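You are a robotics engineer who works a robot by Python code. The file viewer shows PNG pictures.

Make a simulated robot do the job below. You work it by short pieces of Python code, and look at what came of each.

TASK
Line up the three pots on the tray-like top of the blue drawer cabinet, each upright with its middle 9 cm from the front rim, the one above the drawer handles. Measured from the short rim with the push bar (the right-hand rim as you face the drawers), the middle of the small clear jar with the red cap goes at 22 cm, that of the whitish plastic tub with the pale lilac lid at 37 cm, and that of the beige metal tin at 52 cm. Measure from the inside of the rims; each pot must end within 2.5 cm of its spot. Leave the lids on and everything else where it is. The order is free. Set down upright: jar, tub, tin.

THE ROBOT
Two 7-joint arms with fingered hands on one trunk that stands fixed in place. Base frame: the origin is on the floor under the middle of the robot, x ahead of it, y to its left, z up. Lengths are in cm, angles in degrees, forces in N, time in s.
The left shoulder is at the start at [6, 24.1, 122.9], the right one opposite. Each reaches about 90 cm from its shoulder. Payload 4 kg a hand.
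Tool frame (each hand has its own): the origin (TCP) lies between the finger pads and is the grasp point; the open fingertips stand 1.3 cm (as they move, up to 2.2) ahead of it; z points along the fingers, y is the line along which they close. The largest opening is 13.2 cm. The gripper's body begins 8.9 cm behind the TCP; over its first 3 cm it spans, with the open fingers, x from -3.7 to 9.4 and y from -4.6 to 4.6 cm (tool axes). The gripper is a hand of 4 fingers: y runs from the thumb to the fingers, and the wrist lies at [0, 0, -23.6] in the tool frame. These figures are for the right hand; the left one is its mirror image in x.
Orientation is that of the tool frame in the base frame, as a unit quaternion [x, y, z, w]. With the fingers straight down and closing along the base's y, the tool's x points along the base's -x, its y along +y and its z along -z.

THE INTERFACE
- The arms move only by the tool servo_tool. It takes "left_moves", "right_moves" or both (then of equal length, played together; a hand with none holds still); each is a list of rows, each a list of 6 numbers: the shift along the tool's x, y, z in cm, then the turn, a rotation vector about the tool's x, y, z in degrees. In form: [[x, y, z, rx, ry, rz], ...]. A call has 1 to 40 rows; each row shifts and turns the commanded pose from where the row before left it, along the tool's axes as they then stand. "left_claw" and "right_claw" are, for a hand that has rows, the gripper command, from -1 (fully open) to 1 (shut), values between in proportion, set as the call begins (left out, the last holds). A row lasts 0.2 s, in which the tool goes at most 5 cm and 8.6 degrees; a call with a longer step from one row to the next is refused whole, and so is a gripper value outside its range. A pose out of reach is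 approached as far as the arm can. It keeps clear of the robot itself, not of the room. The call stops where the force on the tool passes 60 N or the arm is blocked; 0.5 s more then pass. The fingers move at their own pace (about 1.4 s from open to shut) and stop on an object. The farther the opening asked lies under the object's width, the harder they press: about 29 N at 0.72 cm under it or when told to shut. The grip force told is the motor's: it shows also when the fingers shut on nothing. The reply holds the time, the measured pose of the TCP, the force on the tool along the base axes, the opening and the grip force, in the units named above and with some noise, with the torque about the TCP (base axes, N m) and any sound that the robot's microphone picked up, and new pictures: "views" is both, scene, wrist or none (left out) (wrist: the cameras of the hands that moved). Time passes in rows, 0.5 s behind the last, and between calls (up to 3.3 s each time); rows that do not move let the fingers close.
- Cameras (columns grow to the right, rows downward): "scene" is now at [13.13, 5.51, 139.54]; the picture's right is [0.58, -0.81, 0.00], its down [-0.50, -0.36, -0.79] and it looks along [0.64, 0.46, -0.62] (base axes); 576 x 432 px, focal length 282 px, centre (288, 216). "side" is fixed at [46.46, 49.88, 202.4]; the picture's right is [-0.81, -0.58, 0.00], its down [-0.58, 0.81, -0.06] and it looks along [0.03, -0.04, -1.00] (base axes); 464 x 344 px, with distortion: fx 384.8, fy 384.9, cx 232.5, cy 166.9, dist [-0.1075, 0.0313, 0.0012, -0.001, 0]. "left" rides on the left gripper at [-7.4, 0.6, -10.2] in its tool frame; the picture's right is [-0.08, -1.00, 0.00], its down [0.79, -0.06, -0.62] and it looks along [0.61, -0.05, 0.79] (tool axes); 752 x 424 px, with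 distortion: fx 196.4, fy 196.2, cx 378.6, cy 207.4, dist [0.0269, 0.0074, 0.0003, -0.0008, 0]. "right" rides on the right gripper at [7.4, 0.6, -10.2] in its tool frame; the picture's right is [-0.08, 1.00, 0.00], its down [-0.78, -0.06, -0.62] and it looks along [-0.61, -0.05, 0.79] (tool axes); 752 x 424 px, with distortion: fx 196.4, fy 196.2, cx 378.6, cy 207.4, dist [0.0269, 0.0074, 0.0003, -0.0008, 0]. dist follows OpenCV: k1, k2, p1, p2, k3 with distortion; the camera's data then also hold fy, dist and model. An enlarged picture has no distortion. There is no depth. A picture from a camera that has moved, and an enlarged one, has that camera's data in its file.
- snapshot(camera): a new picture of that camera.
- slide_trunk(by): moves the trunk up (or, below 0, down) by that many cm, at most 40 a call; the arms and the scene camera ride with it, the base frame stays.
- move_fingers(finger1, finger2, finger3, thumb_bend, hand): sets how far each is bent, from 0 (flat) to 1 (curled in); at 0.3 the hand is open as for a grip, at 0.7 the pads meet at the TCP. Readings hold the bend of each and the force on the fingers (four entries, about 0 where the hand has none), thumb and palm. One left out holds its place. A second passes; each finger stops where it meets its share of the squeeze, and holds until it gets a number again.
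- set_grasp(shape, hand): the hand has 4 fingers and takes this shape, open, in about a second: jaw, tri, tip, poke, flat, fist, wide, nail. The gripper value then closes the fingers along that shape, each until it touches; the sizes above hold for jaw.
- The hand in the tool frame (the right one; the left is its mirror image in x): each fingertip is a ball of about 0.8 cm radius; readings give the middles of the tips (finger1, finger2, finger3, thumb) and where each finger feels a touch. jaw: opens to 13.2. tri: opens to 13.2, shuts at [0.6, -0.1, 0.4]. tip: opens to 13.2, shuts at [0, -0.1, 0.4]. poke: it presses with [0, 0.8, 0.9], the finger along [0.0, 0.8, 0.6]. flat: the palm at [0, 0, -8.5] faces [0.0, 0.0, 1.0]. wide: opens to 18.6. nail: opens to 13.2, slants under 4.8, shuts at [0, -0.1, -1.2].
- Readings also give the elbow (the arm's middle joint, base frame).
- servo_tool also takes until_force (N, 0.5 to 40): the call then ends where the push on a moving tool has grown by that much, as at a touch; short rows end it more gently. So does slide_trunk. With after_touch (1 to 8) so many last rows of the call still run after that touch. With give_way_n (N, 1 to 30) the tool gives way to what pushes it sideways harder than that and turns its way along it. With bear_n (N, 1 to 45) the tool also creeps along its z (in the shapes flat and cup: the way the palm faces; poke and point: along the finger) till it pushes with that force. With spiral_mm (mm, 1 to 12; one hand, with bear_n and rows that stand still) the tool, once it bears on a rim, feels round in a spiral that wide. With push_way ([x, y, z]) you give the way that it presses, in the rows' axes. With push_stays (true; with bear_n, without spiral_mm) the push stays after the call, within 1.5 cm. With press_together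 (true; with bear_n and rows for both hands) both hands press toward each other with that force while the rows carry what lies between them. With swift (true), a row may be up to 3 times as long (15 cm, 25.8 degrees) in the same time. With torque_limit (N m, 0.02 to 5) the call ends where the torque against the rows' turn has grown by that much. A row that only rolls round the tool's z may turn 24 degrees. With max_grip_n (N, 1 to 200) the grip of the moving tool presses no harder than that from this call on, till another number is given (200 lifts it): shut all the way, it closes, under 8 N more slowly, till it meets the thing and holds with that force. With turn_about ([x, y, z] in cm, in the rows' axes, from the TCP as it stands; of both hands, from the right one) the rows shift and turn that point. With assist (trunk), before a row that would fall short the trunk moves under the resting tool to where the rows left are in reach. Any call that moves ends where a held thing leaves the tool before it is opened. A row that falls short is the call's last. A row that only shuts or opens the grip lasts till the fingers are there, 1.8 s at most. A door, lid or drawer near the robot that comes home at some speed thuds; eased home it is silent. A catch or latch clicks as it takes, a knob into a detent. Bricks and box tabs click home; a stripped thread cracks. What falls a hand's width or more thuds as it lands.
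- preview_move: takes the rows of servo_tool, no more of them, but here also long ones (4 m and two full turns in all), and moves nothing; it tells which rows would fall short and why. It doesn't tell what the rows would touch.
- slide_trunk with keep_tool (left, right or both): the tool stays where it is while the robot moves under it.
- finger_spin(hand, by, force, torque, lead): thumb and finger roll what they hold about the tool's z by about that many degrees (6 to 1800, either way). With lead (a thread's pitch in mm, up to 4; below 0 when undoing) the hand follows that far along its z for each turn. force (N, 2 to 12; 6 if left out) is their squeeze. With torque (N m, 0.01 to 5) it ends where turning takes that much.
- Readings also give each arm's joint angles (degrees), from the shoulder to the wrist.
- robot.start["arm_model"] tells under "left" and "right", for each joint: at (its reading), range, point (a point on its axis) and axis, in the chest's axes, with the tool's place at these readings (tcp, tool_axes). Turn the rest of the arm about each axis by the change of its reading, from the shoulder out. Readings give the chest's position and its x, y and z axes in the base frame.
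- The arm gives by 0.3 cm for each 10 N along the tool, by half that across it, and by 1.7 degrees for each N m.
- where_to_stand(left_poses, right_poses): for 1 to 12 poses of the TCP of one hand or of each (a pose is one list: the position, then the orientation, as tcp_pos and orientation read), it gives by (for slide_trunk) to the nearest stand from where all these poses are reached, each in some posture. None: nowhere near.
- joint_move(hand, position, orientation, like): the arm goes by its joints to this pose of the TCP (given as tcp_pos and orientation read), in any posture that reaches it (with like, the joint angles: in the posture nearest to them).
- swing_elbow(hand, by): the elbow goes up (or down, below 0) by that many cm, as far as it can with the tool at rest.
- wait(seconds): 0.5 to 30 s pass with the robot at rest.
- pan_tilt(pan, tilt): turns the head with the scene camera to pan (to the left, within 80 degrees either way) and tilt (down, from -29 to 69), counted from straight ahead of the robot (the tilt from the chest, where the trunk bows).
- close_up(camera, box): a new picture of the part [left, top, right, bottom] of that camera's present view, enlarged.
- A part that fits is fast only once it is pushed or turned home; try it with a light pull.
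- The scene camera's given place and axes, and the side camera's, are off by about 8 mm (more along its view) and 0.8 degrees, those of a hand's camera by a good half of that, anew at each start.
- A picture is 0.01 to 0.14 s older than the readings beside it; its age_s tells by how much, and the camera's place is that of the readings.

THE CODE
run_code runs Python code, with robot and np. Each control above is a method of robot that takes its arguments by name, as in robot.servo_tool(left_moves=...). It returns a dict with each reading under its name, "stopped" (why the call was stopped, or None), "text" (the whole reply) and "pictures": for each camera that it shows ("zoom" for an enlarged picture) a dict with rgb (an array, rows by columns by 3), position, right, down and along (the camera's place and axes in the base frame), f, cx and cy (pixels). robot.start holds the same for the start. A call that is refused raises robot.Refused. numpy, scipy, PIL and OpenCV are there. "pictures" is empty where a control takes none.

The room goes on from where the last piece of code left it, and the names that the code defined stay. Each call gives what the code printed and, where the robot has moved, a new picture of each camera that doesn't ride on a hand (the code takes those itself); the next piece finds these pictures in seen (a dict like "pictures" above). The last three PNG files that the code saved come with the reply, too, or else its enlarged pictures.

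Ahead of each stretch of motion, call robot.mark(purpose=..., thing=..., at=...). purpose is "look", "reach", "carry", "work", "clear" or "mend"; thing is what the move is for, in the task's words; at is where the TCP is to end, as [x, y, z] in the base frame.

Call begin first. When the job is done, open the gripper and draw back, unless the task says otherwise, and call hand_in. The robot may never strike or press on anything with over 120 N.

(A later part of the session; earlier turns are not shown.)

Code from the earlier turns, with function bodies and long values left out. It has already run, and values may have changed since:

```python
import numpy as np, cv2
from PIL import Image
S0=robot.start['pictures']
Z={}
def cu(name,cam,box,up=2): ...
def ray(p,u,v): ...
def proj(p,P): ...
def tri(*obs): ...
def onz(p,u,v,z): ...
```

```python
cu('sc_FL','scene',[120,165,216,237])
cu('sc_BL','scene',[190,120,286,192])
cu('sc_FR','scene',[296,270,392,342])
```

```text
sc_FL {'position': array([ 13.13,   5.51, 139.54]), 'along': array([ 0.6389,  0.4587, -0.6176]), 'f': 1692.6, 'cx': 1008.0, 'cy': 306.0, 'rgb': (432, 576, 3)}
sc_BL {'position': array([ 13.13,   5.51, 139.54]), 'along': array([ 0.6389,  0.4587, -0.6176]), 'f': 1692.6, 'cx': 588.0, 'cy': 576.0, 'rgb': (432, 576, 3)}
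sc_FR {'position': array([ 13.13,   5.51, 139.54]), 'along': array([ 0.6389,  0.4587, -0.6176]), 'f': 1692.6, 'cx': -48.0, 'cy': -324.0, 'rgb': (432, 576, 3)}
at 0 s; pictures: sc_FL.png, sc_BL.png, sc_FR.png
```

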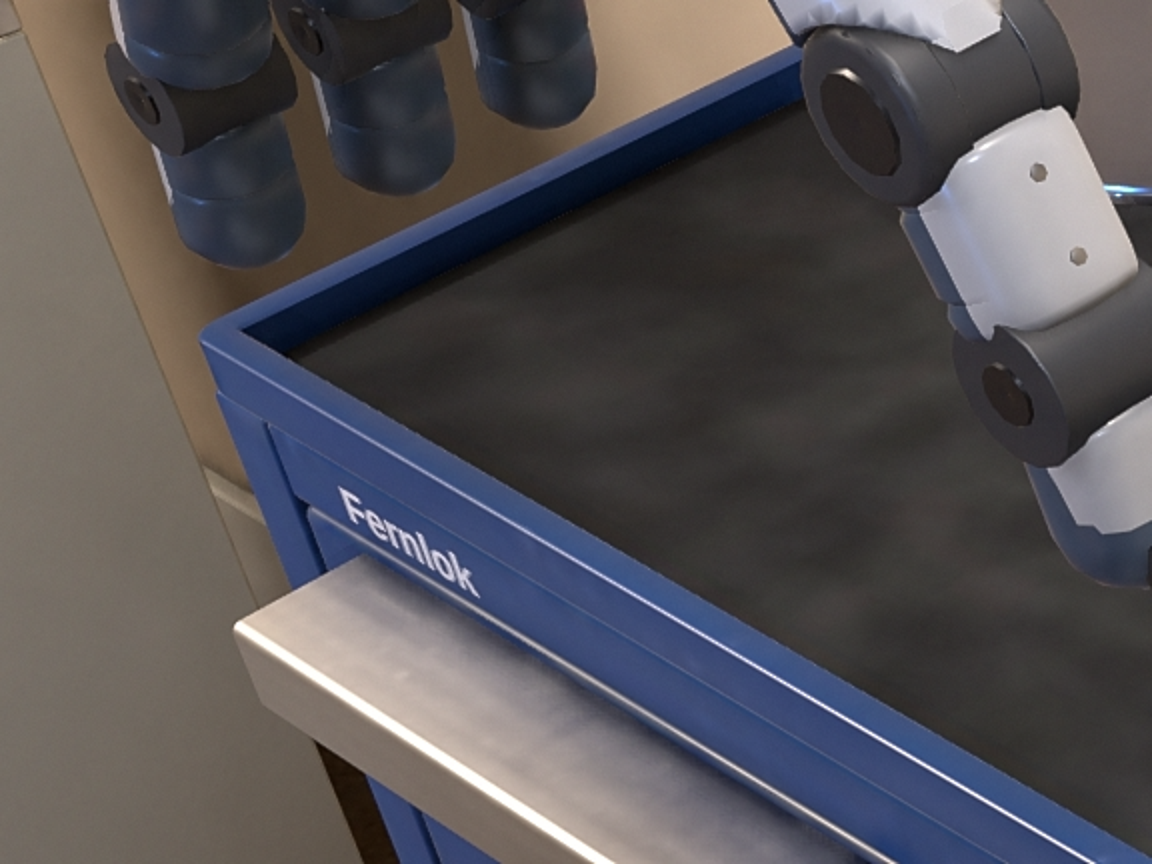

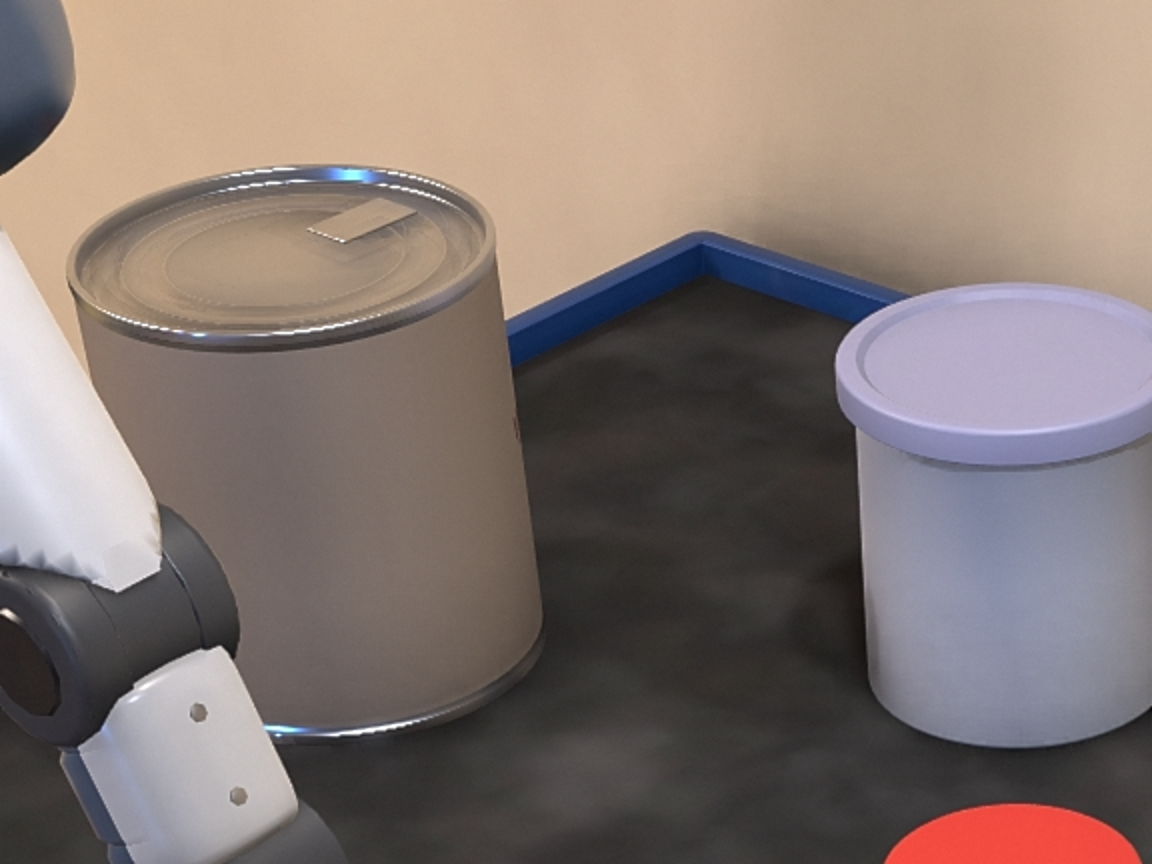

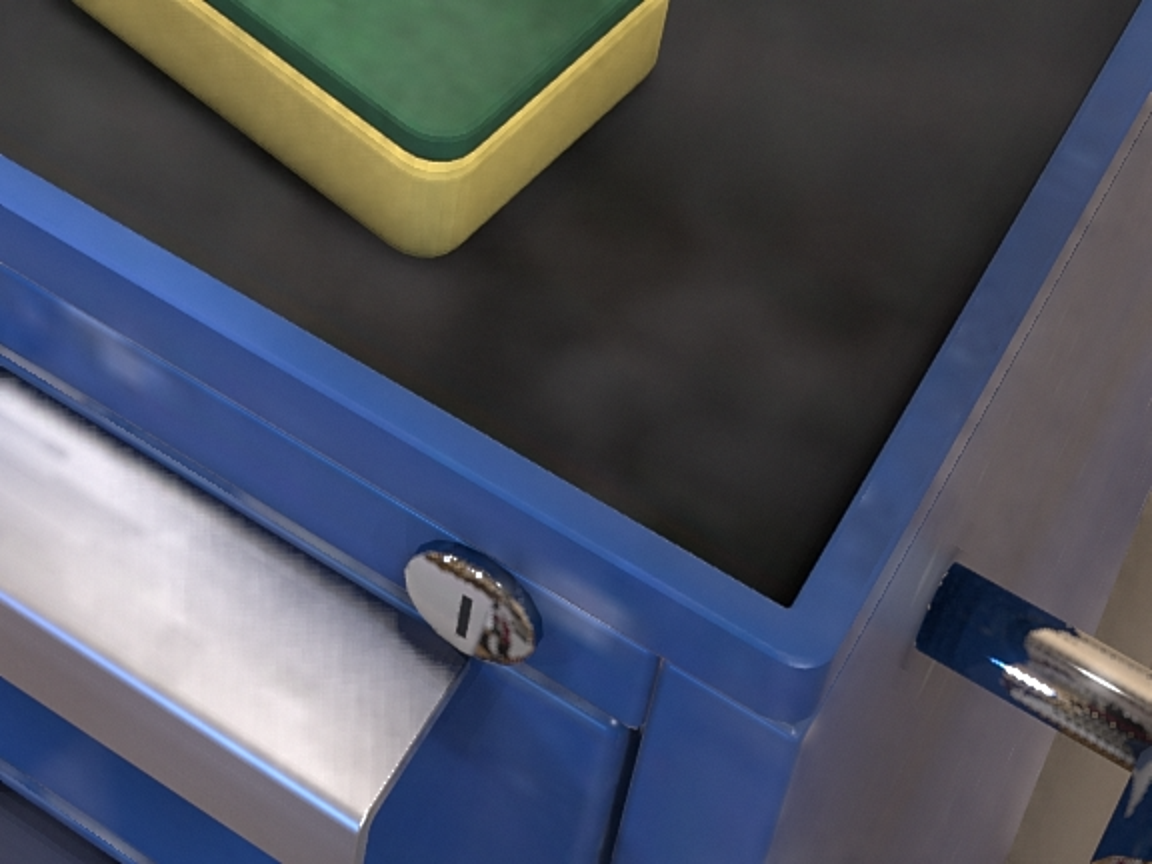

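```python
cu('sc_BR','scene',[355,160,451,232])
cu('sc_jar','scene',[226,172,322,244])
cu('r_BR','right',[360,190,500,270],up=1)
```

```text
sc_BR {'position': array([ 13.13,   5.51, 139.54]), 'along': array([ 0.6389,  0.4587, -0.6176]), 'f': 1692.6, 'cx': -402.0, 'cy': 336.0, 'rgb': (432, 576, 3)}
sc_jar {'position': array([ 13.13,   5.51, 139.54]), 'along': array([ 0.6389,  0.4587, -0.6176]), 'f': 1692.6, 'cx': 372.0, 'cy': 264.0, 'rgb': (432, 576, 3)}
r_BR {'position': array([ 38.11,   7.77, 136.49]), 'along': array([ 0.6151, -0.0482, -0.7869]), 'f': 1034.6, 'cx': 108.4, 'cy': 91.8, 'rgb': (421, 752, 3)}
at 0 s; pictures: sc_BR.png, sc_jar.png, r_BR.png
```

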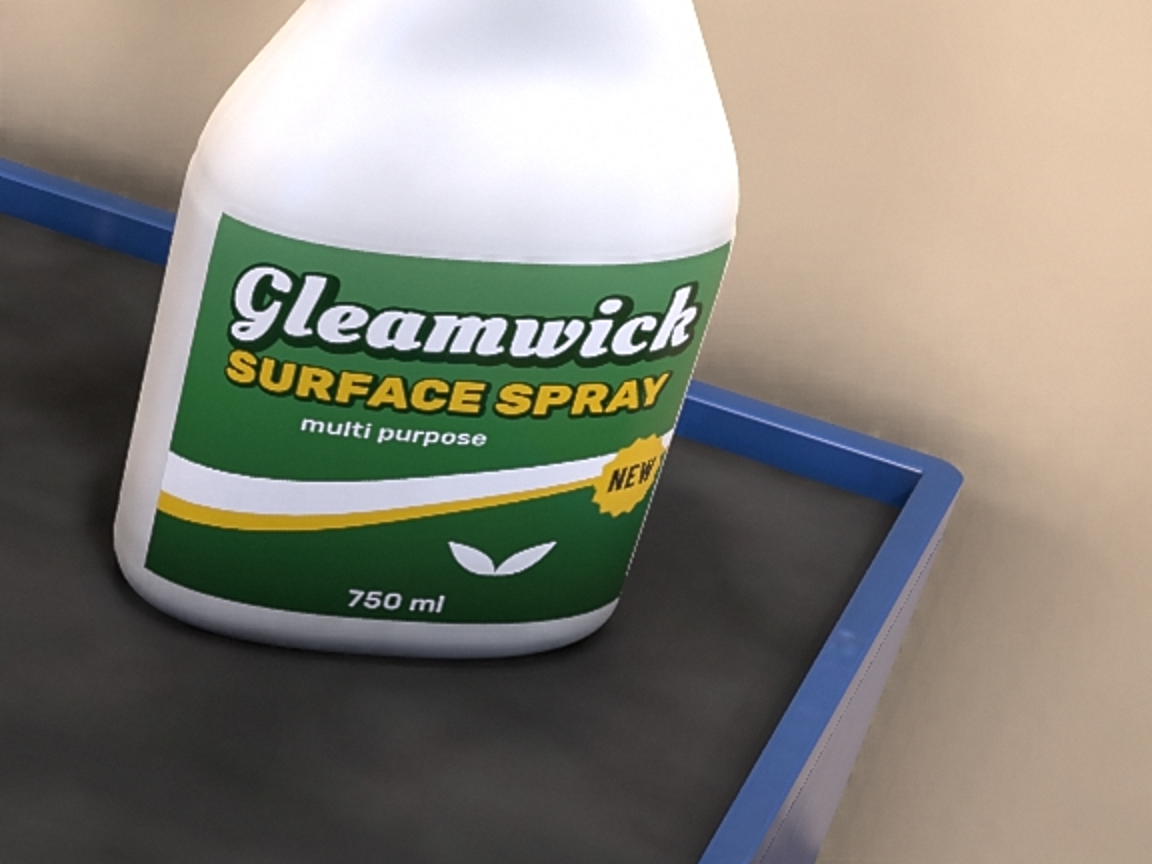

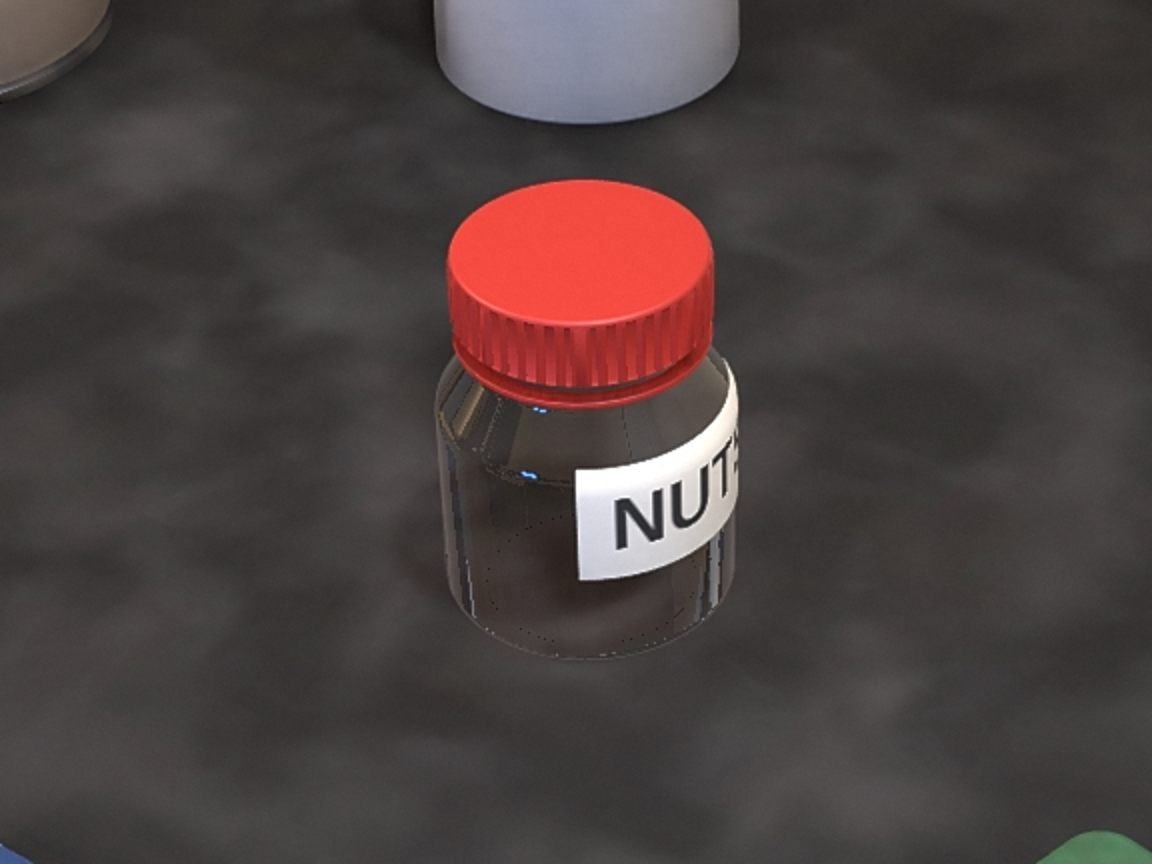

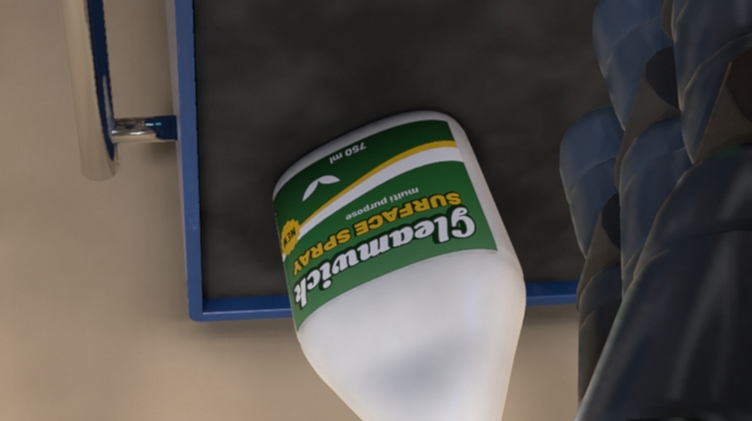

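```python
from scipy.optimize import least_squares
from scipy.spatial.transform import Rotation as Rot
def camof(n):
    return {'sc':'scene','sd':'side','r':'right','l':'left'}[n.split('_')[0]]
Z['l_0']=S0['left'];Z['r_0']=S0['right'];Z['sd_0']=S0['side'];Z['sc_0']=S0['scene']
obs=[('FR','sc_FR',789/2,607/2),('FR','sd_b',398.5,99.5),('FR','r_a',149,101),('FR','l_a',493.5,203.5),
('FL','sc_FL',241/2,330/2),('FL','sd_c',249,306.5),
('BL','sc_BL',701/2,245/2),('BL','sd_a',51.5,203),('BL','r_b',403,361),
('BR','sc_BR',922/2,472/2),('BR','r_BR',203,312),
('BLb','sc_BL',704/2,276/2),('FRb','l_a',481,176),
('jar','sc_jar',580/2,251.5/2),('jar','sd_b',92,259),('jar','r_b',449/2,270/2),
('tub','sc_pots',376,118),('tub','sd_a',277.5,88),('tub','r_b',610/2,651/2),
('tin','sc_BL',281/2,252/2),('tin','sd_a',256,272.5),
('tab','sc_BL',343/2,242/2),('tab','sd_c',162/2,154/2),('tab','r_b',1242/2,504/2),
('tab2','sc_BL',307/2,229/2),('tab2','sd_c',141/2,181/2),('tab2','r_b',1288/2,503/2),
('hR','sc_FR',360/2,825/2),('hR','sd_b',795/2,343/2),('hR','r_a',412/2,25/2),('hR','l_a',485/2,607/2),
('hL','sc_FL',236/2,627/2),('hL','sd_c',632/2,573/2),('hL','l_0',255/2,97/2),
('N','sc_jar',576/2,470/2),('N','r_a',1117/2,521/2),
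('N2','sc_jar',579/2,580/2),('N2','r_a',1071/2,496/2),
]
cams=['scene','side','right','left']
free=['jar','tub','tin','tab','tab2','hR','hL','N','N2']
def adj(p,c):
    R=Rot.from_rotvec(np.radians(c[3:])).as_matrix()
    q=dict(p); q['position']=np.array(p['position'])+c[:3]
    for k in('right','down','along'): q[k]=R@np.array(p[k])
    return q
def pts(x):
    x0,y0,zt,th,L,W,h=x[24:31]
    ex=np.array([np.cos(th),np.sin(th),0]);ey=np.array([-np.sin(th),np.cos(th),0]);o=np.array([x0,y0,zt])
    P={'FR':o,'FL':o+L*ey,'BL':o+L*ey+W*ex,'BR':o+W*ex}
    P['BLb']=P['BL']-[0,0,h];P['FRb']=o-[0,0,h]
    for i,n in enumerate(free):P[n]=x[31+3*i:34+3*i]
    return P
def res(x):
    P=pts(x);r=[]
    for n,im,u,v in obs:
        c=x[6*cams.index(camof(im)):][:6]
        q=adj(Z[im],c); o,d=ray(q,u,v)
        e=np.cross(d,P[n]-o); r+=list(e/0.08)
    for i,c in enumerate(cams):
        s=0.5 if i<2 else 0.28
        r+=list(x[6*i:6*i+6]/s)
    return np.array(r)
x0=np.r_[np.zeros(24),41.5,10.2,97,0,65.5,44.5,1.5,np.tile([55,40,100],len(free))]
s=least_squares(res,x0)
print(s.cost); X=s.x; CAL={c:X[6*i:6*i+6] for i,c in enumerate(cams)}
for c in cams:print(c,CAL[c].round(2))
print(X[24:31].round(3),np.degrees(X[27]))
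cov=np.linalg.inv(s.jac.T@s.jac); print(np.sqrt(np.diag(cov))[24:40].round(2))
P=pts(X)
for k,v in P.items():print(k,np.round(v,2))
rr=res(X)[:3*len(obs)].reshape(-1,3)
print([(o[0],o[1],round(np.linalg.norm(e)*.08,2)) for o,e in zip(obs,rr)])
```

```text
44.259556200239096
scene [-0.45 -1.09  0.15  0.03 -0.01  0.55]
side [ 0.03  0.08 -0.53  0.23  0.41  0.26]
right [-0.44  0.39  0.17 -0.07  0.25  0.19]
left [ 0.57 -0.08 -0.05  0.07 -0.34 -0.26]
[4.1389e+01 1.0039e+01 9.6595e+01 1.0000e-03 6.6102e+01 4.4123e+01
 1.0870e+00] 0.0673360663562705
[0.21 0.22 0.34 0.   0.41 0.29 0.09 0.24 0.24 0.3  0.31 0.31 0.3  0.3
 0.36 0.3 ]
FR [41.39 10.04 96.6 ]
FL [41.31 76.14 96.6 ]
BL [85.43 76.19 96.6 ]
BR [85.51 10.09 96.6 ]
BLb [85.43 76.19 95.51]
FRb [41.39 10.04 95.51]
jar [ 54.73  39.15 103.75]
tub [ 71.63  52.7  104.39]
tin [ 62.5   67.65 106.41]
tab [ 63.82  66.9  106.4 ]
tab2 [ 63.86  68.27 106.41]
hR [37.15 14.12 92.48]
hL [37.17 72.08 92.39]
N [ 52.34  37.43 100.67]
N2 [52.38 37.54 97.94]
[('FR', 'sc_FR', np.float64(0.05)), ('FR', 'sd_b', np.float64(0.06)), ('FR', 'r_a', np.float64(0.03)), ('FR', 'l_a', np.float64(0.33)), ('FL', 'sc_FL', np.float64(0.03)), ('FL', 'sd_c', np.float64(0.03)), ('BL', 'sc_BL', np.float64(0.05)), ('BL', 'sd_a', np.float64(0.05)), ('BL', 'r_b', np.float64(0.05)), ('BR', 'sc_BR', np.float64(0.03)), ('BR', 'r_BR', np.float64(0.03)), ('BLb', 'sc_BL', np.float64(0.0)), ('FRb', 'l_a', np.float64(0.44)), ('jar', 'sc_jar', np.float64(0.02)), ('jar', 'sd_b', np.float64(0.01)), ('jar', 'r_b', np.float64(0.03)), ('tub', 'sc_pots', np.float64(0.08)), ('tub', 'sd_a', np.float64(0.11)), ('tub', 'r_b', np.float64(0.18)), ('tin', 'sc_BL', np.float64(0.0)), ('tin', 'sd_a', np.float64(0.0)), ('tab', 'sc_BL', np.float64(0.02)), ('tab', 'sd_c', np.float64(0.06)), ('tab',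 'r_b', np.float64(0.08)), ('tab2', 'sc_BL', np.float64(0.03)), ('tab2', 'sd_c', np.float64(0.07)), ('tab2', 'r_b', np.float64(0.07)), ('hR', 'sc_FR', np.float64(0.03)), ('hR', 'sd_b', np.float64(0.07)), ('hR', 'r_a', np.float64(0.06)), ('hR', 'l_a', np.float64(0.13)), ('hL', 'sc_FL', np.float64(0.03)), ('hL', 'sd_c', np.float64(0.02)), ('hL', 'l_0', np.float64(0.04)), ('N', 'sc_jar', np.float64(0.03)), ('N', 'r_a', np.float64(0.03)), ('N2', 'sc_jar', np.float64(0.02)), ('N2', 'r_a', np.float64(0.02))]
at 0 s; pictures: none, as the robot has not moved
```

```python
obs=[o for o in obs if o[0]!='FRb']
s=least_squares(res,X); X=s.x; CAL={c:X[6*i:6*i+6] for i,c in enumerate(cams)}
print(s.cost)
for c in cams:print(c,CAL[c].round(2))
print(X[24:31].round(3),np.degrees(X[27]))
P=pts(X)
for k,v in P.items():print(k,np.round(v,2))
def A(n): return adj(Z[n],CAL[camof(n)])
def dia(n,z,a,b): return np.linalg.norm(onz(A(n),*a,z)-onz(A(n),*b,z))
print('jar cap',dia('sd_b',P['jar'][2],(125/2,518/2),(243/2,518/2)), dia('sc_jar',P['jar'][2],(448/2,258/2),(713/2,250/2)))
print('jar body',dia('sc_jar',101,(435/2,410/2),(739/2,400/2)))
print('tub lid',dia('sd_a',P['tub'][2],(468/2,176/2),(643/2,176/2)))
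print('tin',dia('sd_a',P['tin'][2],(402/2,545/2),(622/2,545/2)))
for uv in [(573,180),(670,283),(523,423),(424,326)]:
    print('sponge',onz(A('sd_b'),uv[0]/2,uv[1]/2,98.3).round(1))
def circ(c,r,z): 
    t=np.linspace(0,2*np.pi,60); return np.stack([c[0]+r*np.cos(t),c[1]+r*np.sin(t),np.full(60,z)],1)
def overlay(p,curves,name,up=2):
    im=cv2.resize(p['rgb'],None,fx=up,fy=up,interpolation=cv2.INTER_CUBIC).copy()
    for c in curves:
        q=proj(p,c)*up-0.5
        cv2.polylines(im,[np.round(q*8).astype(np.int32)],False,(0,255,0),1,cv2.LINE_AA,3)
    Image.fromarray(im).save(name+'.png')
zs=95.25
cv=[circ(P['jar'],2.55,P['jar'][2]),circ(P['jar'],3.0,zs),circ(P['jar'],3.0,101),circ(P['tub'],4.2,P['tub'][2]),circ(P['tub'],3.8,zs),circ(P['tin'],5.15,P['tin'][2]),circ(P['tin'],5.15,zs)]
overlay(A('sc_pots'),cv,'o1'); overlay(A('r_b'),cv,'o2')
```

```text
18.80395458793261
scene [-0.53 -1.14  0.15  0.05 -0.    0.48]
side [ 0.02  0.01 -0.49  0.25  0.41  0.19]
right [-0.5   0.32  0.15 -0.05  0.25  0.12]
left [ 0.66  0.04 -0.04 -0.02 -0.37 -0.11]
[ 4.1285e+01  9.9850e+00  9.6576e+01 -1.0000e-03  6.6154e+01  4.4161e+01
  1.0860e+00] -0.03610858433750138
FR [41.29  9.98 96.58]
FL [41.33 76.14 96.58]
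BL [85.49 76.11 96.58]
BR [85.45  9.96 96.58]
BLb [85.49 76.11 95.49]
FRb [41.29  9.98 95.49]
jar [ 54.73  39.1  103.72]
tub [ 71.65  52.63 104.36]
tin [ 62.53  67.6  106.4 ]
tab [ 63.85  66.85 106.38]
tab2 [ 63.9   68.21 106.39]
hR [37.16 14.07 92.37]
hL [37.18 72.07 92.38]
N [ 52.33  37.37 100.63]
N2 [52.37 37.48 97.9 ]
jar cap 4.990531553509958 5.0840175004728705
jar body 5.899970653626833
tub lid 8.39995079877051
tin 10.248958112942232
sponge [50.  15.9 98.3]
sponge [43.8 17.1 98.3]
sponge [45.4 26.1 98.3]
sponge [51.6 25.2 98.3]
at 0 s; pictures: o1.png, o2.png
```

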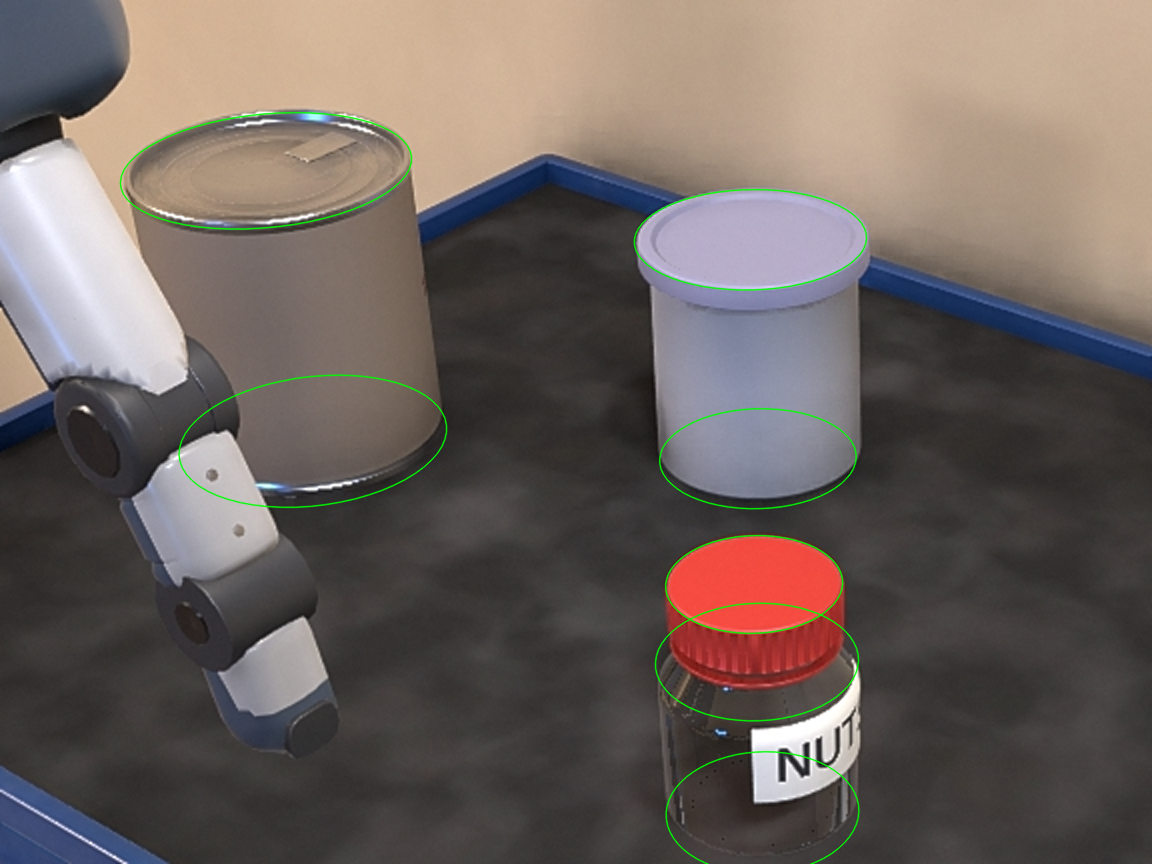

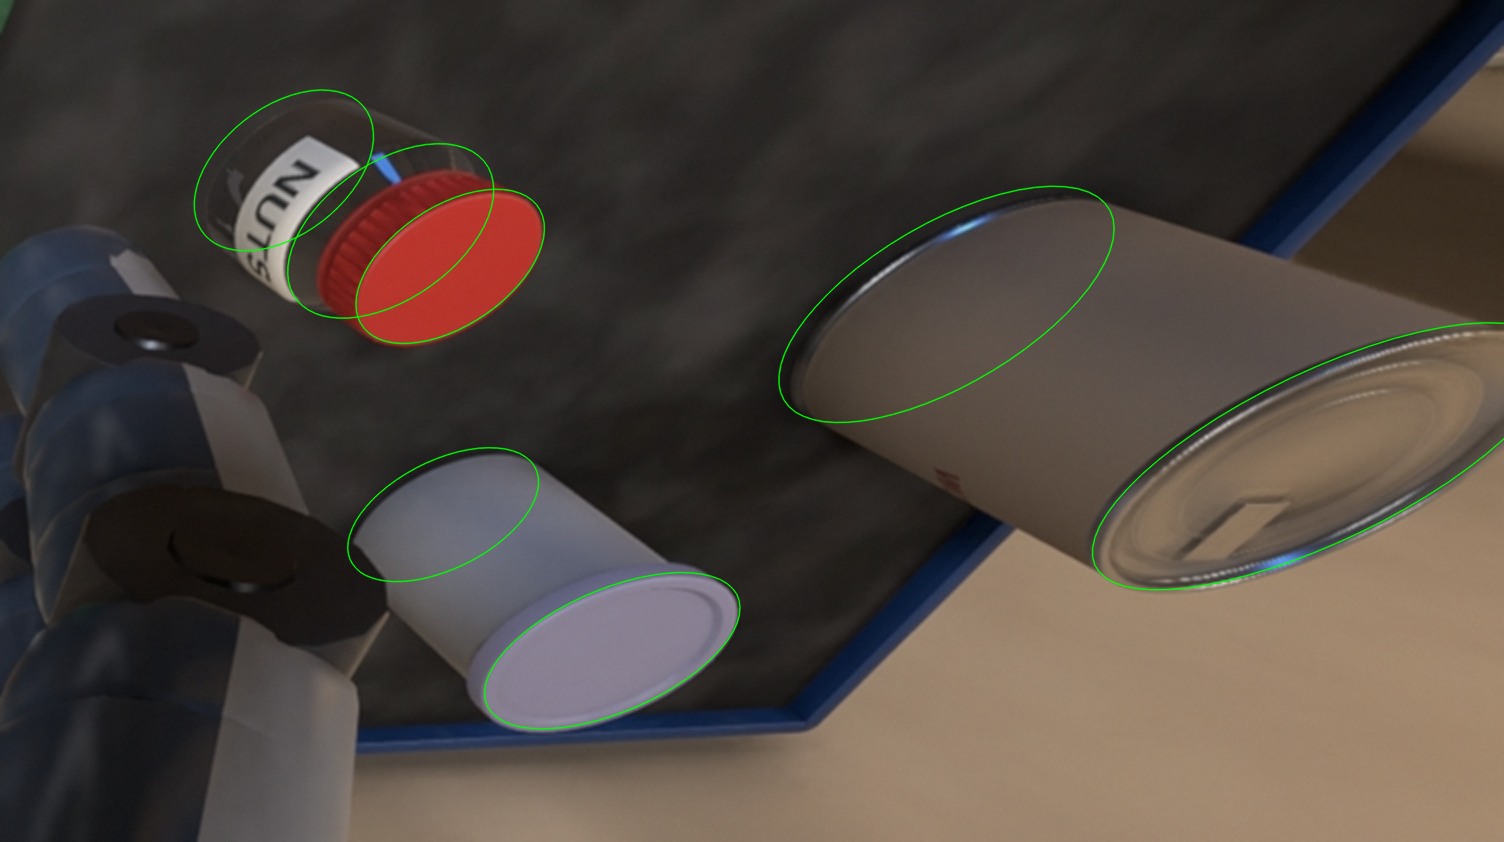

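```python
st=robot.start
def pose(r,h='left'): return np.array(r[h+'_tcp_pos'],float),Rot.from_quat(r[h+'_orientation'])
p0,R0=pose(st)
def totool(o,d,p,R): return R.inv().apply(o-p),R.inv().apply(d)
def onx(cam,u,v,x,p=p0,R=R0):
    o,d=totool(*ray(cam,u,v),p,R); return (o+d*(x-o[0])/d[0]).round(2)
print('thumb mid',onx(A('l_0'),500,257.5,-1.1),onx(A('sc_FL'),429,61,1.1))
print('thumb dist',onx(A('l_0'),497.5,215,-1.0),onx(A('sc_FL'),504,197,1.0))
print('f1 mid',onx(A('l_0'),214,203.5,-3.4)); print('f1 dist',onx(A('l_0'),230,164,-3.3))
print('f3 mid',onx(A('sc_left'),31,122,3.4),'dist',onx(A('sc_left'),46,190,3.3))
print('thumb base',onx(A('sc_left'),238,50,0))
pr,Rr=pose(st,'right')
for n,uv,x in [('rf base',(1305,195),2.3),('rf mid',(1170,320),3.4),('rf dist',(1122,403),3.3),('rt base',(1550,215),0),('rt mid',(1580,380),1.1),('rt dist',(1582,490),1.0)]:
    print(n,onx(A('sc_0'),uv[0]/3,uv[1]/3,x,pr,Rr))
def ori(yaw,tilt):
    return Rot.from_euler('z',yaw,degrees=True)*Rot.from_euler('y',-tilt,degrees=True)*Rot.from_quat([0,1,0,0])
print(ori(30,30).as_matrix().round(2))
for tilt in [0,10,15,20,25,30,40]:
    out=[]
    for pos,yaw in [([71.65,52.6,101],25),([62.5,67.6,103],35),([50.3,32,99.5],35),([50.3,47,101],25),([50.3,62,103],35)]:
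        r=robot.where_to_stand(left_poses=[pos+list(ori(yaw,tilt).as_quat())])
        out.append(r['text'])
    print(tilt,out)
```

```text
thumb mid [-1.1  -5.67 -4.2 ] [ 1.1  -5.94 -4.51]
thumb dist [-1.   -7.23 -0.89] [ 1.   -7.41 -1.51]
f1 mid [-3.4   5.92 -4.36]
f1 dist [-3.3   7.23 -1.19]
f3 mid [ 3.4   4.81 -5.09] dist [ 3.3   5.99 -1.96]
thumb base [ 0.   -3.58 -8.62]
rf base [ 2.3   3.21 -8.44]
rf mid [ 3.4   6.06 -4.57]
rf dist [ 3.3   7.18 -1.39]
rt base [ 0.   -2.92 -8.23]
rt mid [ 1.1  -5.37 -4.32]
rt dist [ 1.   -6.78 -1.16]
[[-0.75 -0.5   0.43]
 [-0.43  0.87  0.25]
 [-0.5   0.   -0.87]]
0 ['by: None', 'by: None', 'by: 0.0', 'by: 0.0', 'by: -20.0']
10 ['by: -20.0', 'by: -20.0', 'by: 0.0', 'by: 0.0', 'by: -10.0']
15 ['by: -20.0', 'by: -20.0', 'by: 0.0', 'by: 0.0', 'by: 0.0']
20 ['by: -20.0', 'by: -20.0', 'by: 0.0', 'by: 0.0', 'by: 0.0']
25 ['by: -20.0', 'by: -20.0', 'by: 0.0', 'by: 0.0', 'by: 0.0']
30 ['by: -20.0', 'by: -20.0', 'by: 0.0', 'by: 0.0', 'by: 0.0']
40 ['by: -10.0', 'by: -10.0', 'by: 0.0', 'by: 0.0', 'by: 0.0']
at 0 s; pictures: scene, side
```

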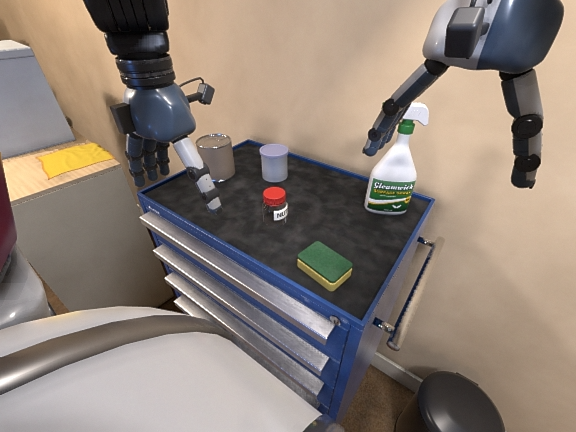

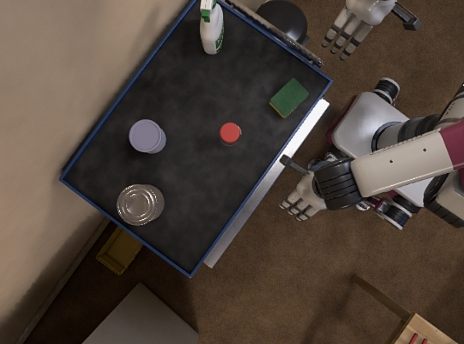

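```python
def rows_from(p,R,wps):
    rows=[]
    for q,Q in wps:
        q=np.array(q,float)
        rows.append(list(R.inv().apply(q-p))+list(np.degrees((R.inv()*Q).as_rotvec())))
        p,R=q,Q
    return [[float(round(v,4)) for v in r] for r in rows]
def prev(wps,p=None,R=None):
    r=robot.preview_move(left_moves=rows_from(p0 if p is None else p,R0 if R is None else R,wps)); return r
for tj,tt,yj,yt,yn in [(20,60,35,20,35),(20,50,35,20,35),(20,60,20,10,25)]:
    Oj,Ot,On=ori(yj,tj),ori(yt,tt),ori(yn,tt)
    w=[([51,37,110],Oj),([54.4,38.8,99.9],Oj),([54.4,38.8,103],Oj),([50,31.8,103],Oj),([50,31.8,99.9],Oj),([47,30,109],Oj),
       ([60,48,108],Ot),([71,52.4,100.2],Ot),([71,52.4,104],Ot),([50,47,104],Ot),([50,47,100.2],Ot),([42,44,108],Ot),
       ([52,60,110],On),([62,67.2,102.5],On),([62,67.2,105],On),([50,62,105],On),([50,62,102.5],On),([40,55,112],On)]
    r=prev(w); print(r['text']); print()
print(r.keys())
```

```text
left hand would fall short: row 6, 12, 13, 18 (row 6: the arm would meet the robot's body; short by 6.1 cm and 0.0 degrees; the last pose is in reach with the trunk moved by 5.0 cm; with assist the robot looks for a place from which the rows are in reach)
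left fingertips at the last pose, as now bent (base frame): [[37.0, 62.0, 113.7], [36.1, 61.4, 111.7], [35.1, 60.7, 109.7], [44.6, 49.0, 111.8]]

left hand would fall short: row 6, 12 (row 6: the arm would meet the robot's body; short by 6.1 cm and 0.0 degrees; another posture of the arm reaches the last pose; with assist the robot looks for a place from which the rows are in reach)
left fingertips at the last pose, as now bent (base frame): [[37.2, 62.2, 113.4], [36.0, 61.3, 111.7], [34.8, 60.5, 109.9], [44.6, 49.0, 111.7]]

left hand would fall short: row 6, 12 (row 6: the arm would meet the robot's body; short by 3.7 cm and 0.0 degrees; another posture of the arm reaches the last pose; with assist the robot looks for a place from which the rows are in reach)
left fingertips at the last pose, as now bent (base frame): [[38.2, 62.4, 113.7], [37.2, 61.9, 111.7], [36.2, 61.5, 109.8], [43.5, 48.3, 111.8]]

dict_keys(['stopped', 'text', 'left hand would fall short', 'left fingertips at the last pose, as now bent (base frame)', 'pictures'])
at 0 s; pictures: scene, side
```

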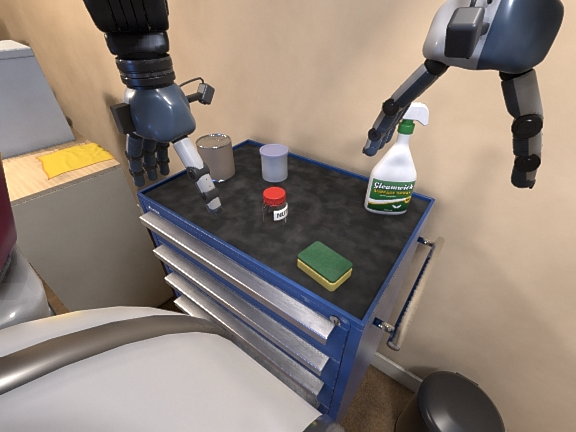

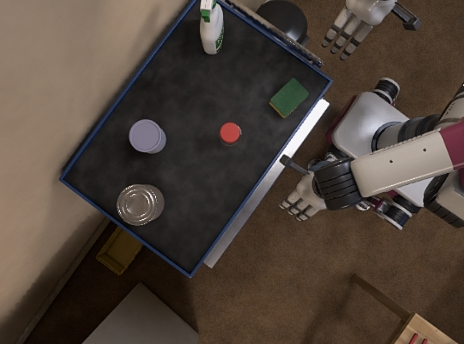

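```python
AM=st['arm_model']['left']
at=np.array(AM['at']);PT=np.array(AM['point']);AX=np.array(AM['axis']);AX/=np.linalg.norm(AX,axis=1)[:,None];RG=np.array(AM['range'])
def chest(r): return np.array(r['chest position']),np.array(r['chest axes']).T
CP,CR=chest(st)
TA=Rot.from_matrix(np.array(AM['tool_axes']).T)
def fk(q,CP=CP,CR=CR):
    R=np.eye(3);t=np.zeros(3);pts=[]
    for i in range(7):
        pts.append(R@PT[i]+t)
        Ri=Rot.from_rotvec(AX[i]*np.radians(q[i]-at[i])).as_matrix()
        t=t+R@(PT[i]-Ri@PT[i]);R=R@Ri
    p=R@np.array(AM['tcp'])+t
    return CP+CR@p,Rot.from_matrix(CR@R@TA.as_matrix()),np.array([CP+CR@x for x in pts])
p,R,pp=fk(at);print(p,R.as_quat(),pp.round(1))
def ik(p,R,q0,w=0.002,CP=CP,CR=CR):
    def f(q):
        a,b,_=fk(q,CP,CR); return np.r_[a-p,np.degrees((b*R.inv()).as_rotvec())*0.5,w*(q-q0)]
    s=least_squares(f,np.clip(q0,RG[:,0]+1e-3,RG[:,1]-1e-3),bounds=(RG[:,0],RG[:,1]),max_nfev=80)
    return s.x,np.linalg.norm(s.fun[:6])
np.set_printoptions(suppress=True,linewidth=170)
rng=np.random.default_rng(0)
for name,pos,O in [('jar',[54.4,38.8,99.9],ori(25,20)),('jarT',[50,31.8,99.9],ori(25,20)),('tub',[71,52.4,100.2],ori(15,60)),('tubT',[50,47,100.2],ori(15,60)),('tin',[62,67.2,102.5],ori(25,60)),('tinT',[50,62,102.5],ori(25,60))]:
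    sols=[]
    for k in range(14):
        q0=rng.uniform(RG[:,0],RG[:,1]); q0[4]=rng.uniform(-90,90)
        q,e=ik(np.array(pos,float),O,q0)
        if e<0.2: sols.append(np.r_[q,fk(q)[2][3]])
    print(name)
    if sols:
        sols=np.array(sols);print(sols[np.argsort(sols[:,9])].round(0))
```

```text
[ 32.047296  39.34     116.841713] [ 4.99799830e-05  9.99999979e-01 -9.92505439e-07  1.99841414e-04] [[  6.   17.2 122.9]
 [  6.   24.3 122.9]
 [  8.2  21.3 132.5]
 [ 15.5  16.4 155.1]
 [ 22.1  24.1 152. ]
 [ 32.   39.3 140.5]
 [ 32.   39.3 135. ]]
jar
[[  54.  -23. -137.  111.  131. -109.   57.   33.   13.  105.]
 [  59.   62.  130.  111.   61.   96.  -27.   22.   54.  115.]
 [  65.   64.  123.  111.   63.   93.  -25.   22.   54.  116.]
 [  78.   67.  106.  111. -113.  -87.  158.   22.   55.  120.]
 [  98.   67.   81.  111.   72.   79.  -19.   22.   55.  124.]
 [ 104.   67.   75.  111.   73.   77.  -19.   22.   55.  125.]
 [ 133.   57.   36.  111.  -97.  -60.  165.   23.   52.  134.]
 [ 138.   52.   27.  111.   86.   54.  -14.   23.   51.  137.]
 [ 142.    0.  -19.  111.   37.  -13.   67.   30.   25.  147.]]
jarT
[[  56.   57.  132.  123. -121. -105.  166.   24.   52.  113.]
 [  69.   62.  117.  123.   64.   97.  -10.   24.   53.  117.]
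 [  78.   64.  105.  123. -114.  -93.  172.   24.   54.  119.]
 [ 142.  -23.  -24.  123.  -96.   24. -144.   29.   12.  146.]
 [ 149.    7.   -3.  123.  -66.  -11.  172.   27.   29.  150.]
 [ 149.    4.   -5.  123.  124.    8.  -17.   27.   27.  150.]]
tub
[[  40.    6. -147.   88.    5.   66. -113.   29.   30.   98.]
 [  51.   64.  129.   88.   30.   43.  -38.   20.   54.  113.]
 [  51.   64.  128.   88.   30.   43.  -37.   20.   54.  113.]
 [  65.   67.  108.   88.   30.   40.  -28.   21.   55.  116.]
 [  93.   67.   70.   88.   27.   34.  -11.   22.   55.  122.]
 [  95.   67.   68.   88. -153.  -34.  170.   22.   55.  122.]
 [ -66.  120. -141.   88.   21.   29.   10.   24.   53.  128.]
 [ 121.   54.   25.   88.   14.   27.   27.   26.   51.  131.]
 [ 125.   46.   12.   88.    5.   25.   47.   28.   49.  134.]
 [ 126.   41.    5.   88.   -2.   25.   60.   29.   47.  135.]
 [ 126.   29.   -8.   88.  164.  -27.  -90.   32.   41.  137.]
 [ 126.   28.   -9.   88.  163.  -27.  -88.   33.   41.  137.]]
tubT
[[   5.    9. -147.  133.   19.   81.  -97.   10.   31.   89.]
 [   5.    9. -147.  133. -161.  -81.   83.   10.   31.   89.]
 [ 167.  139.   21.  133. -158.  -67.  120.    2.   48.   98.]
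 [ -49.   79. -147.  133.   13.   53.  -12.    4.   58.  118.]
 [ 102.   97.   58.  133.   10.   52.   -4.    5.   59.  121.]
 [  91.   96.   69.  133.    9.   52.   -2.    5.   59.  122.]
 [  81.   96.   78.  133.    9.   51.   -1.    5.   59.  122.]
 [  61.   96.   97.  133.    8.   51.    2.    6.   59.  123.]
 [  96.  -23.  -64.  133.  -16.   86.  159.   39.   13.  124.]
 [ 161.   62.  -19.  133.   -6.   51.   40.   14.   55.  136.]
 [ 154.   51.  -20.  133.  -12.   53.   56.   19.   51.  140.]
 [ 151.   46.  -20.  133.  -14.   54.   63.   20.   50.  141.]
 [ 151.   45.  -21.  133.  -14.   54.   64.   21.   49.  141.]]
tin
[[  33.   24. -144.   89. -164.  -69.   75.   23.   40.   98.]
 [  30.   27. -147.   89.   18.   68. -101.   22.   42.   98.]
 [  30.   27. -147.   89. -162.  -68.   79.   22.   42.   98.]
 [  79.   84.   91.   89.   36.   32.  -25.   12.   58.  121.]
 [ -66.   97. -129.   89.   34.   30.  -18.   13.   58.  124.]
 [ 144.   67.    3.   89. -164.  -22. -159.   17.   56.  132.]
 [ 144.   63.   -1.   89.   10.   21.   31.   18.   55.  133.]
 [ 144.   62.   -2.   89.    8.   21.   35.   18.   55.  134.]
 [ 143.   58.   -6.   89.    1.   20.   47.   20.   54.  135.]
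 [ 142.   55.   -9.   89.   -5.   20.   57.   21.   53.  136.]
 [ 126.   24.  -36.   89.  143.  -36.  -50.   33.   40.  138.]
 [ 130.   29.  -31.   89.  -36.   33.  121.   31.   42.  139.]]
tinT
[[  23.   11. -129.  117. -163.  -85.   67.   20.   33.   93.]
 [   2.   32. -142.  117. -152.  -73.   95.    8.   44.   95.]
 [  -0.   34. -142.  117. -151.  -71.   98.    7.   45.   95.]
 [  54.   -5. -106.  117.   -2.   90. -150.   33.   24.  102.]
 [  74.   -8.  -90.  117.  -13.   87. -172.   39.   22.  112.]
 [  74.   -8.  -90.  117.  -13.   87. -172.   39.   22.  112.]
 [ 136.  111.   43.  117. -150.  -48.  144.   -0.   57.  114.]
 [ -45.   69. -136.  117.   30.   47.  -35.   -0.   57.  114.]
 [ 132.  110.   45.  117. -151.  -47.  147.   -0.   57.  115.]
 [ 121.  107.   52.  117.   28.   44.  -27.    0.   58.  118.]
 [  90.   -6.  -77.  117.  -21.   82.  172.   40.   23.  121.]
 [ -18.  131.  146.  117.  -18.   37.   70.   16.   51.  142.]]
at 0 s; pictures: none, as the robot has not moved
```

```python
Oj=ori(35,15)
zj=Oj.apply([0,0,1])
tipc=np.array([P['jar'][0],P['jar'][1],98.7])
Gj=tipc-1.2*zj; print(Gj)
pre=Gj-11.5*zj; print(pre)
q_start=np.array(st['left_joint angles'])
for q0 in ([133,57,36,111,83,60,-15],[140,45,20,111,90,50,-15],[145,35,10,111,95,40,-15],[145,35,10,111,-85,-40,165]):
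    q,e=ik(pre,Oj,np.array(q0,float)); print(q.round(1),round(e,3),fk(q)[2][3].round(1))
    for s_ in np.linspace(0,1,9):
        a,b,pp=fk(q_start+(q-q_start)*s_)
        print('   ',a.round(1),b.apply([0,0,1]).round(2),b.apply([0,1,0]).round(2),'elb',pp[3].round(0))
```

```text
[54.47107234 38.91752166 99.85911099]
[ 52.03293262  37.21031785 110.96725799]
[144.1  55.3  41.4 108.7  99.9  76.  -12.8] 0.0 [ 20.9  51.3 138.2]
    [ 32.   39.3 116.9] [ 0. -0. -1.] [ 0.  1. -0.] elb [ 15.  16. 155.]
    [ 41.1  38.2 112.8] [ 0.2  -0.02 -0.98] [0.13 0.99 0.01] elb [ 18.  21. 155.]
    [ 48.9  35.9 110.2] [ 0.39 -0.04 -0.92] [0.16 0.99 0.02] elb [ 20.  26. 154.]
    [ 55.1  33.8 109.3] [ 0.54 -0.03 -0.84] [0.1  0.99 0.03] elb [ 21.  31. 153.]
    [ 59.1  32.9 109.3] [ 0.63  0.02 -0.78] [-0.02  1.    0.01] elb [ 23.  36. 151.]
    [ 60.7  33.3 109.6] [ 0.64  0.11 -0.76] [-0.19  0.98 -0.01] elb [ 23.  40. 148.]
    [ 59.9  34.5 109.8] [ 0.56  0.19 -0.81] [-0.36  0.93 -0.03] elb [ 23.  44. 145.]
    [ 56.8  35.9 110.1] [ 0.41  0.21 -0.89] [-0.49  0.87 -0.03] elb [ 22.  48. 142.]
    [ 52.   37.2 111. ] [ 0.21  0.15 -0.97] [-0.57  0.82 -0.  ] elb [ 21.  51. 138.]
[153.3  46.5  25.9 108.7 108.2  65.1 -15.7] 0.0 [ 20.3  48.3 143.1]
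    [ 32.   39.3 116.9] [ 0. -0. -1.] [ 0.  1. -0.] elb [ 15.  16. 155.]
    [ 40.8  38.8 114. ] [ 0.22 -0.01 -0.97] [0.1  1.   0.01] elb [ 17.  21. 155.]
    [ 48.5  37.7 112.6] [ 0.42 -0.02 -0.91] [0.11 0.99 0.03] elb [ 18.  25. 155.]
    [ 54.5  36.9 112.2] [ 0.57  0.01 -0.82] [0.04 1.   0.04] elb [ 20.  29. 154.]
    [ 58.3  36.9 112.3] [ 0.64  0.08 -0.76] [-0.09  1.    0.03] elb [ 21.  34. 153.]
    [ 59.8  37.5 112.2] [ 0.64  0.17 -0.75] [-0.24  0.97  0.01] elb [ 21.  38. 151.]
    [ 59.   38.1 111.6] [ 0.56  0.23 -0.8 ] [-0.4   0.92 -0.01] elb [ 21.  41. 149.]
    [ 56.3  38.1 110.9] [ 0.41  0.23 -0.88] [-0.51  0.86 -0.01] elb [ 21.  45. 146.]
    [ 52.   37.2 111. ] [ 0.21  0.15 -0.97] [-0.57  0.82 -0.  ] elb [ 20.  48. 143.]
[157.3  39.   16.7 108.7 115.5  57.1 -19.4] 0.0 [ 20.1  45.2 146.4]
    [ 32.   39.3 116.9] [ 0. -0. -1.] [ 0.  1. -0.] elb [ 15.  16. 155.]
    [ 40.7  39.  114.7] [ 0.23 -0.01 -0.97] [0.08 1.   0.01] elb [ 17.  20. 155.]
    [ 48.2  38.4 113.9] [ 0.43 -0.   -0.9 ] [0.08 1.   0.04] elb [ 18.  24. 155.]
    [ 54.   38.2 114. ] [ 0.58  0.04 -0.81] [0.01 1.   0.05] elb [ 19.  28. 155.]
    [ 57.7  38.7 114.1] [ 0.65  0.11 -0.75] [-0.12  0.99  0.04] elb [ 20.  32. 154.]
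    [ 59.2  39.5 113.8] [ 0.64  0.2  -0.74] [-0.27  0.96  0.02] elb [ 20.  35. 152.]
    [ 58.5  39.9 112.7] [ 0.55  0.25 -0.79] [-0.41  0.91  0.  ] elb [ 20.  39. 151.]
    [ 55.9  39.2 111.5] [ 0.41  0.24 -0.88] [-0.52  0.85 -0.  ] elb [ 20.  42. 149.]
    [ 52.   37.2 111. ] [ 0.21  0.15 -0.97] [-0.57  0.82 -0.  ] elb [ 20.  45. 146.]
[157.3  39.   16.8 108.7 -64.5 -57.1 160.6] 0.0 [ 20.1  45.2 146.4]
    [ 32.   39.3 116.9] [ 0. -0. -1.] [ 0.  1. -0.] elb [ 15.  16. 155.]
    [ 31.6  39.  114.4] [-0.15 -0.01 -0.99] [-0.05  1.   -0.  ] elb [ 17.  20. 155.]
    [ 31.9  38.9 112.4] [-0.26  0.02 -0.97] [-0.09  1.    0.04] elb [ 18.  24. 155.]
    [ 33.2  38.9 110.7] [-0.3   0.06 -0.95] [-0.11  0.99  0.1 ] elb [ 19.  28. 155.]
    [ 35.5  38.8 109.4] [-0.29  0.11 -0.95] [-0.15  0.98  0.16] elb [ 20.  32. 154.]
    [ 38.8  38.5 108.5] [-0.22  0.15 -0.96] [-0.21  0.96  0.2 ] elb [ 20.  35. 152.]
    [ 42.8  38.  108.3] [-0.11  0.17 -0.98] [-0.3   0.93  0.2 ] elb [ 20.  39. 151.]
    [ 47.3  37.4 109.1] [ 0.04  0.17 -0.99] [-0.43  0.89  0.13] elb [ 20.  42. 149.]
    [ 52.   37.2 111. ] [ 0.21  0.15 -0.97] [-0.57  0.82 -0.  ] elb [ 20.  45. 146.]
at 0 s; pictures: none, as the robot has not moved
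```

```python
def grasp(name,O,ztip,lead=1.2,xy=None):
    c=P[name][:2] if xy is None else xy
    return np.array([c[0],c[1],ztip])-lead*O.apply([0,0,1])
TG={'jar':np.array([50.3,32.0]),'tub':np.array([50.3,47.0]),'tin':np.array([50.3,62.0])}
up=np.array([0,0,1.])
for tj,yj,tt,yt,tn,yn in [(0,35,60,10,60,15),(10,35,60,10,60,15),(0,35,55,15,55,20),(0,35,60,0,60,10),(0,35,50,10,50,15)]:
    Oj,Ot,On=ori(yj,tj),ori(yt,tt),ori(yn,tn)
    gj,gt,gn=grasp('jar',Oj,98.7),grasp('tub',Ot,99.7,0.8),grasp('tin',On,102,0.5)
    sj,st_,sn=grasp('jar',Oj,98.7,xy=TG['jar']),grasp('tub',Ot,99.7,0.8,xy=TG['tub']),grasp('tin',On,102,0.5,xy=TG['tin'])
    zt,zn=Ot.apply([0,0,1]),On.apply([0,0,1])
    w=[(gj+9*up,Oj),(gj,Oj),(gj+2.5*up,Oj),(sj+2.5*up,Oj),(sj,Oj),(sj+9*up,Oj),
       (gt-10*zt+2*up,Ot),(gt,Ot),(gt+3*up,Ot),(st_+3*up,Ot),(st_,Ot),(st_-3*zt+8.5*up,Ot),
       (gn-10*zn+2*up,On),(gn,On),(gn+3*up,On),(sn+3*up,On),(sn,On),(sn-7*zn+9*up,On)]
    r=prev(w); print((tj,yj,tt,yt,tn,yn),r['text'].split('\n')[0]); print()
```

```text
(0, 35, 60, 10, 60, 15) every row is in reach

(10, 35, 60, 10, 60, 15) every row is in reach

(0, 35, 55, 15, 55, 20) every row is in reach

(0, 35, 60, 0, 60, 10) every row is in reach

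(0, 35, 50, 10, 50, 15) every row is in reach
at 0 s; pictures: scene, side
```

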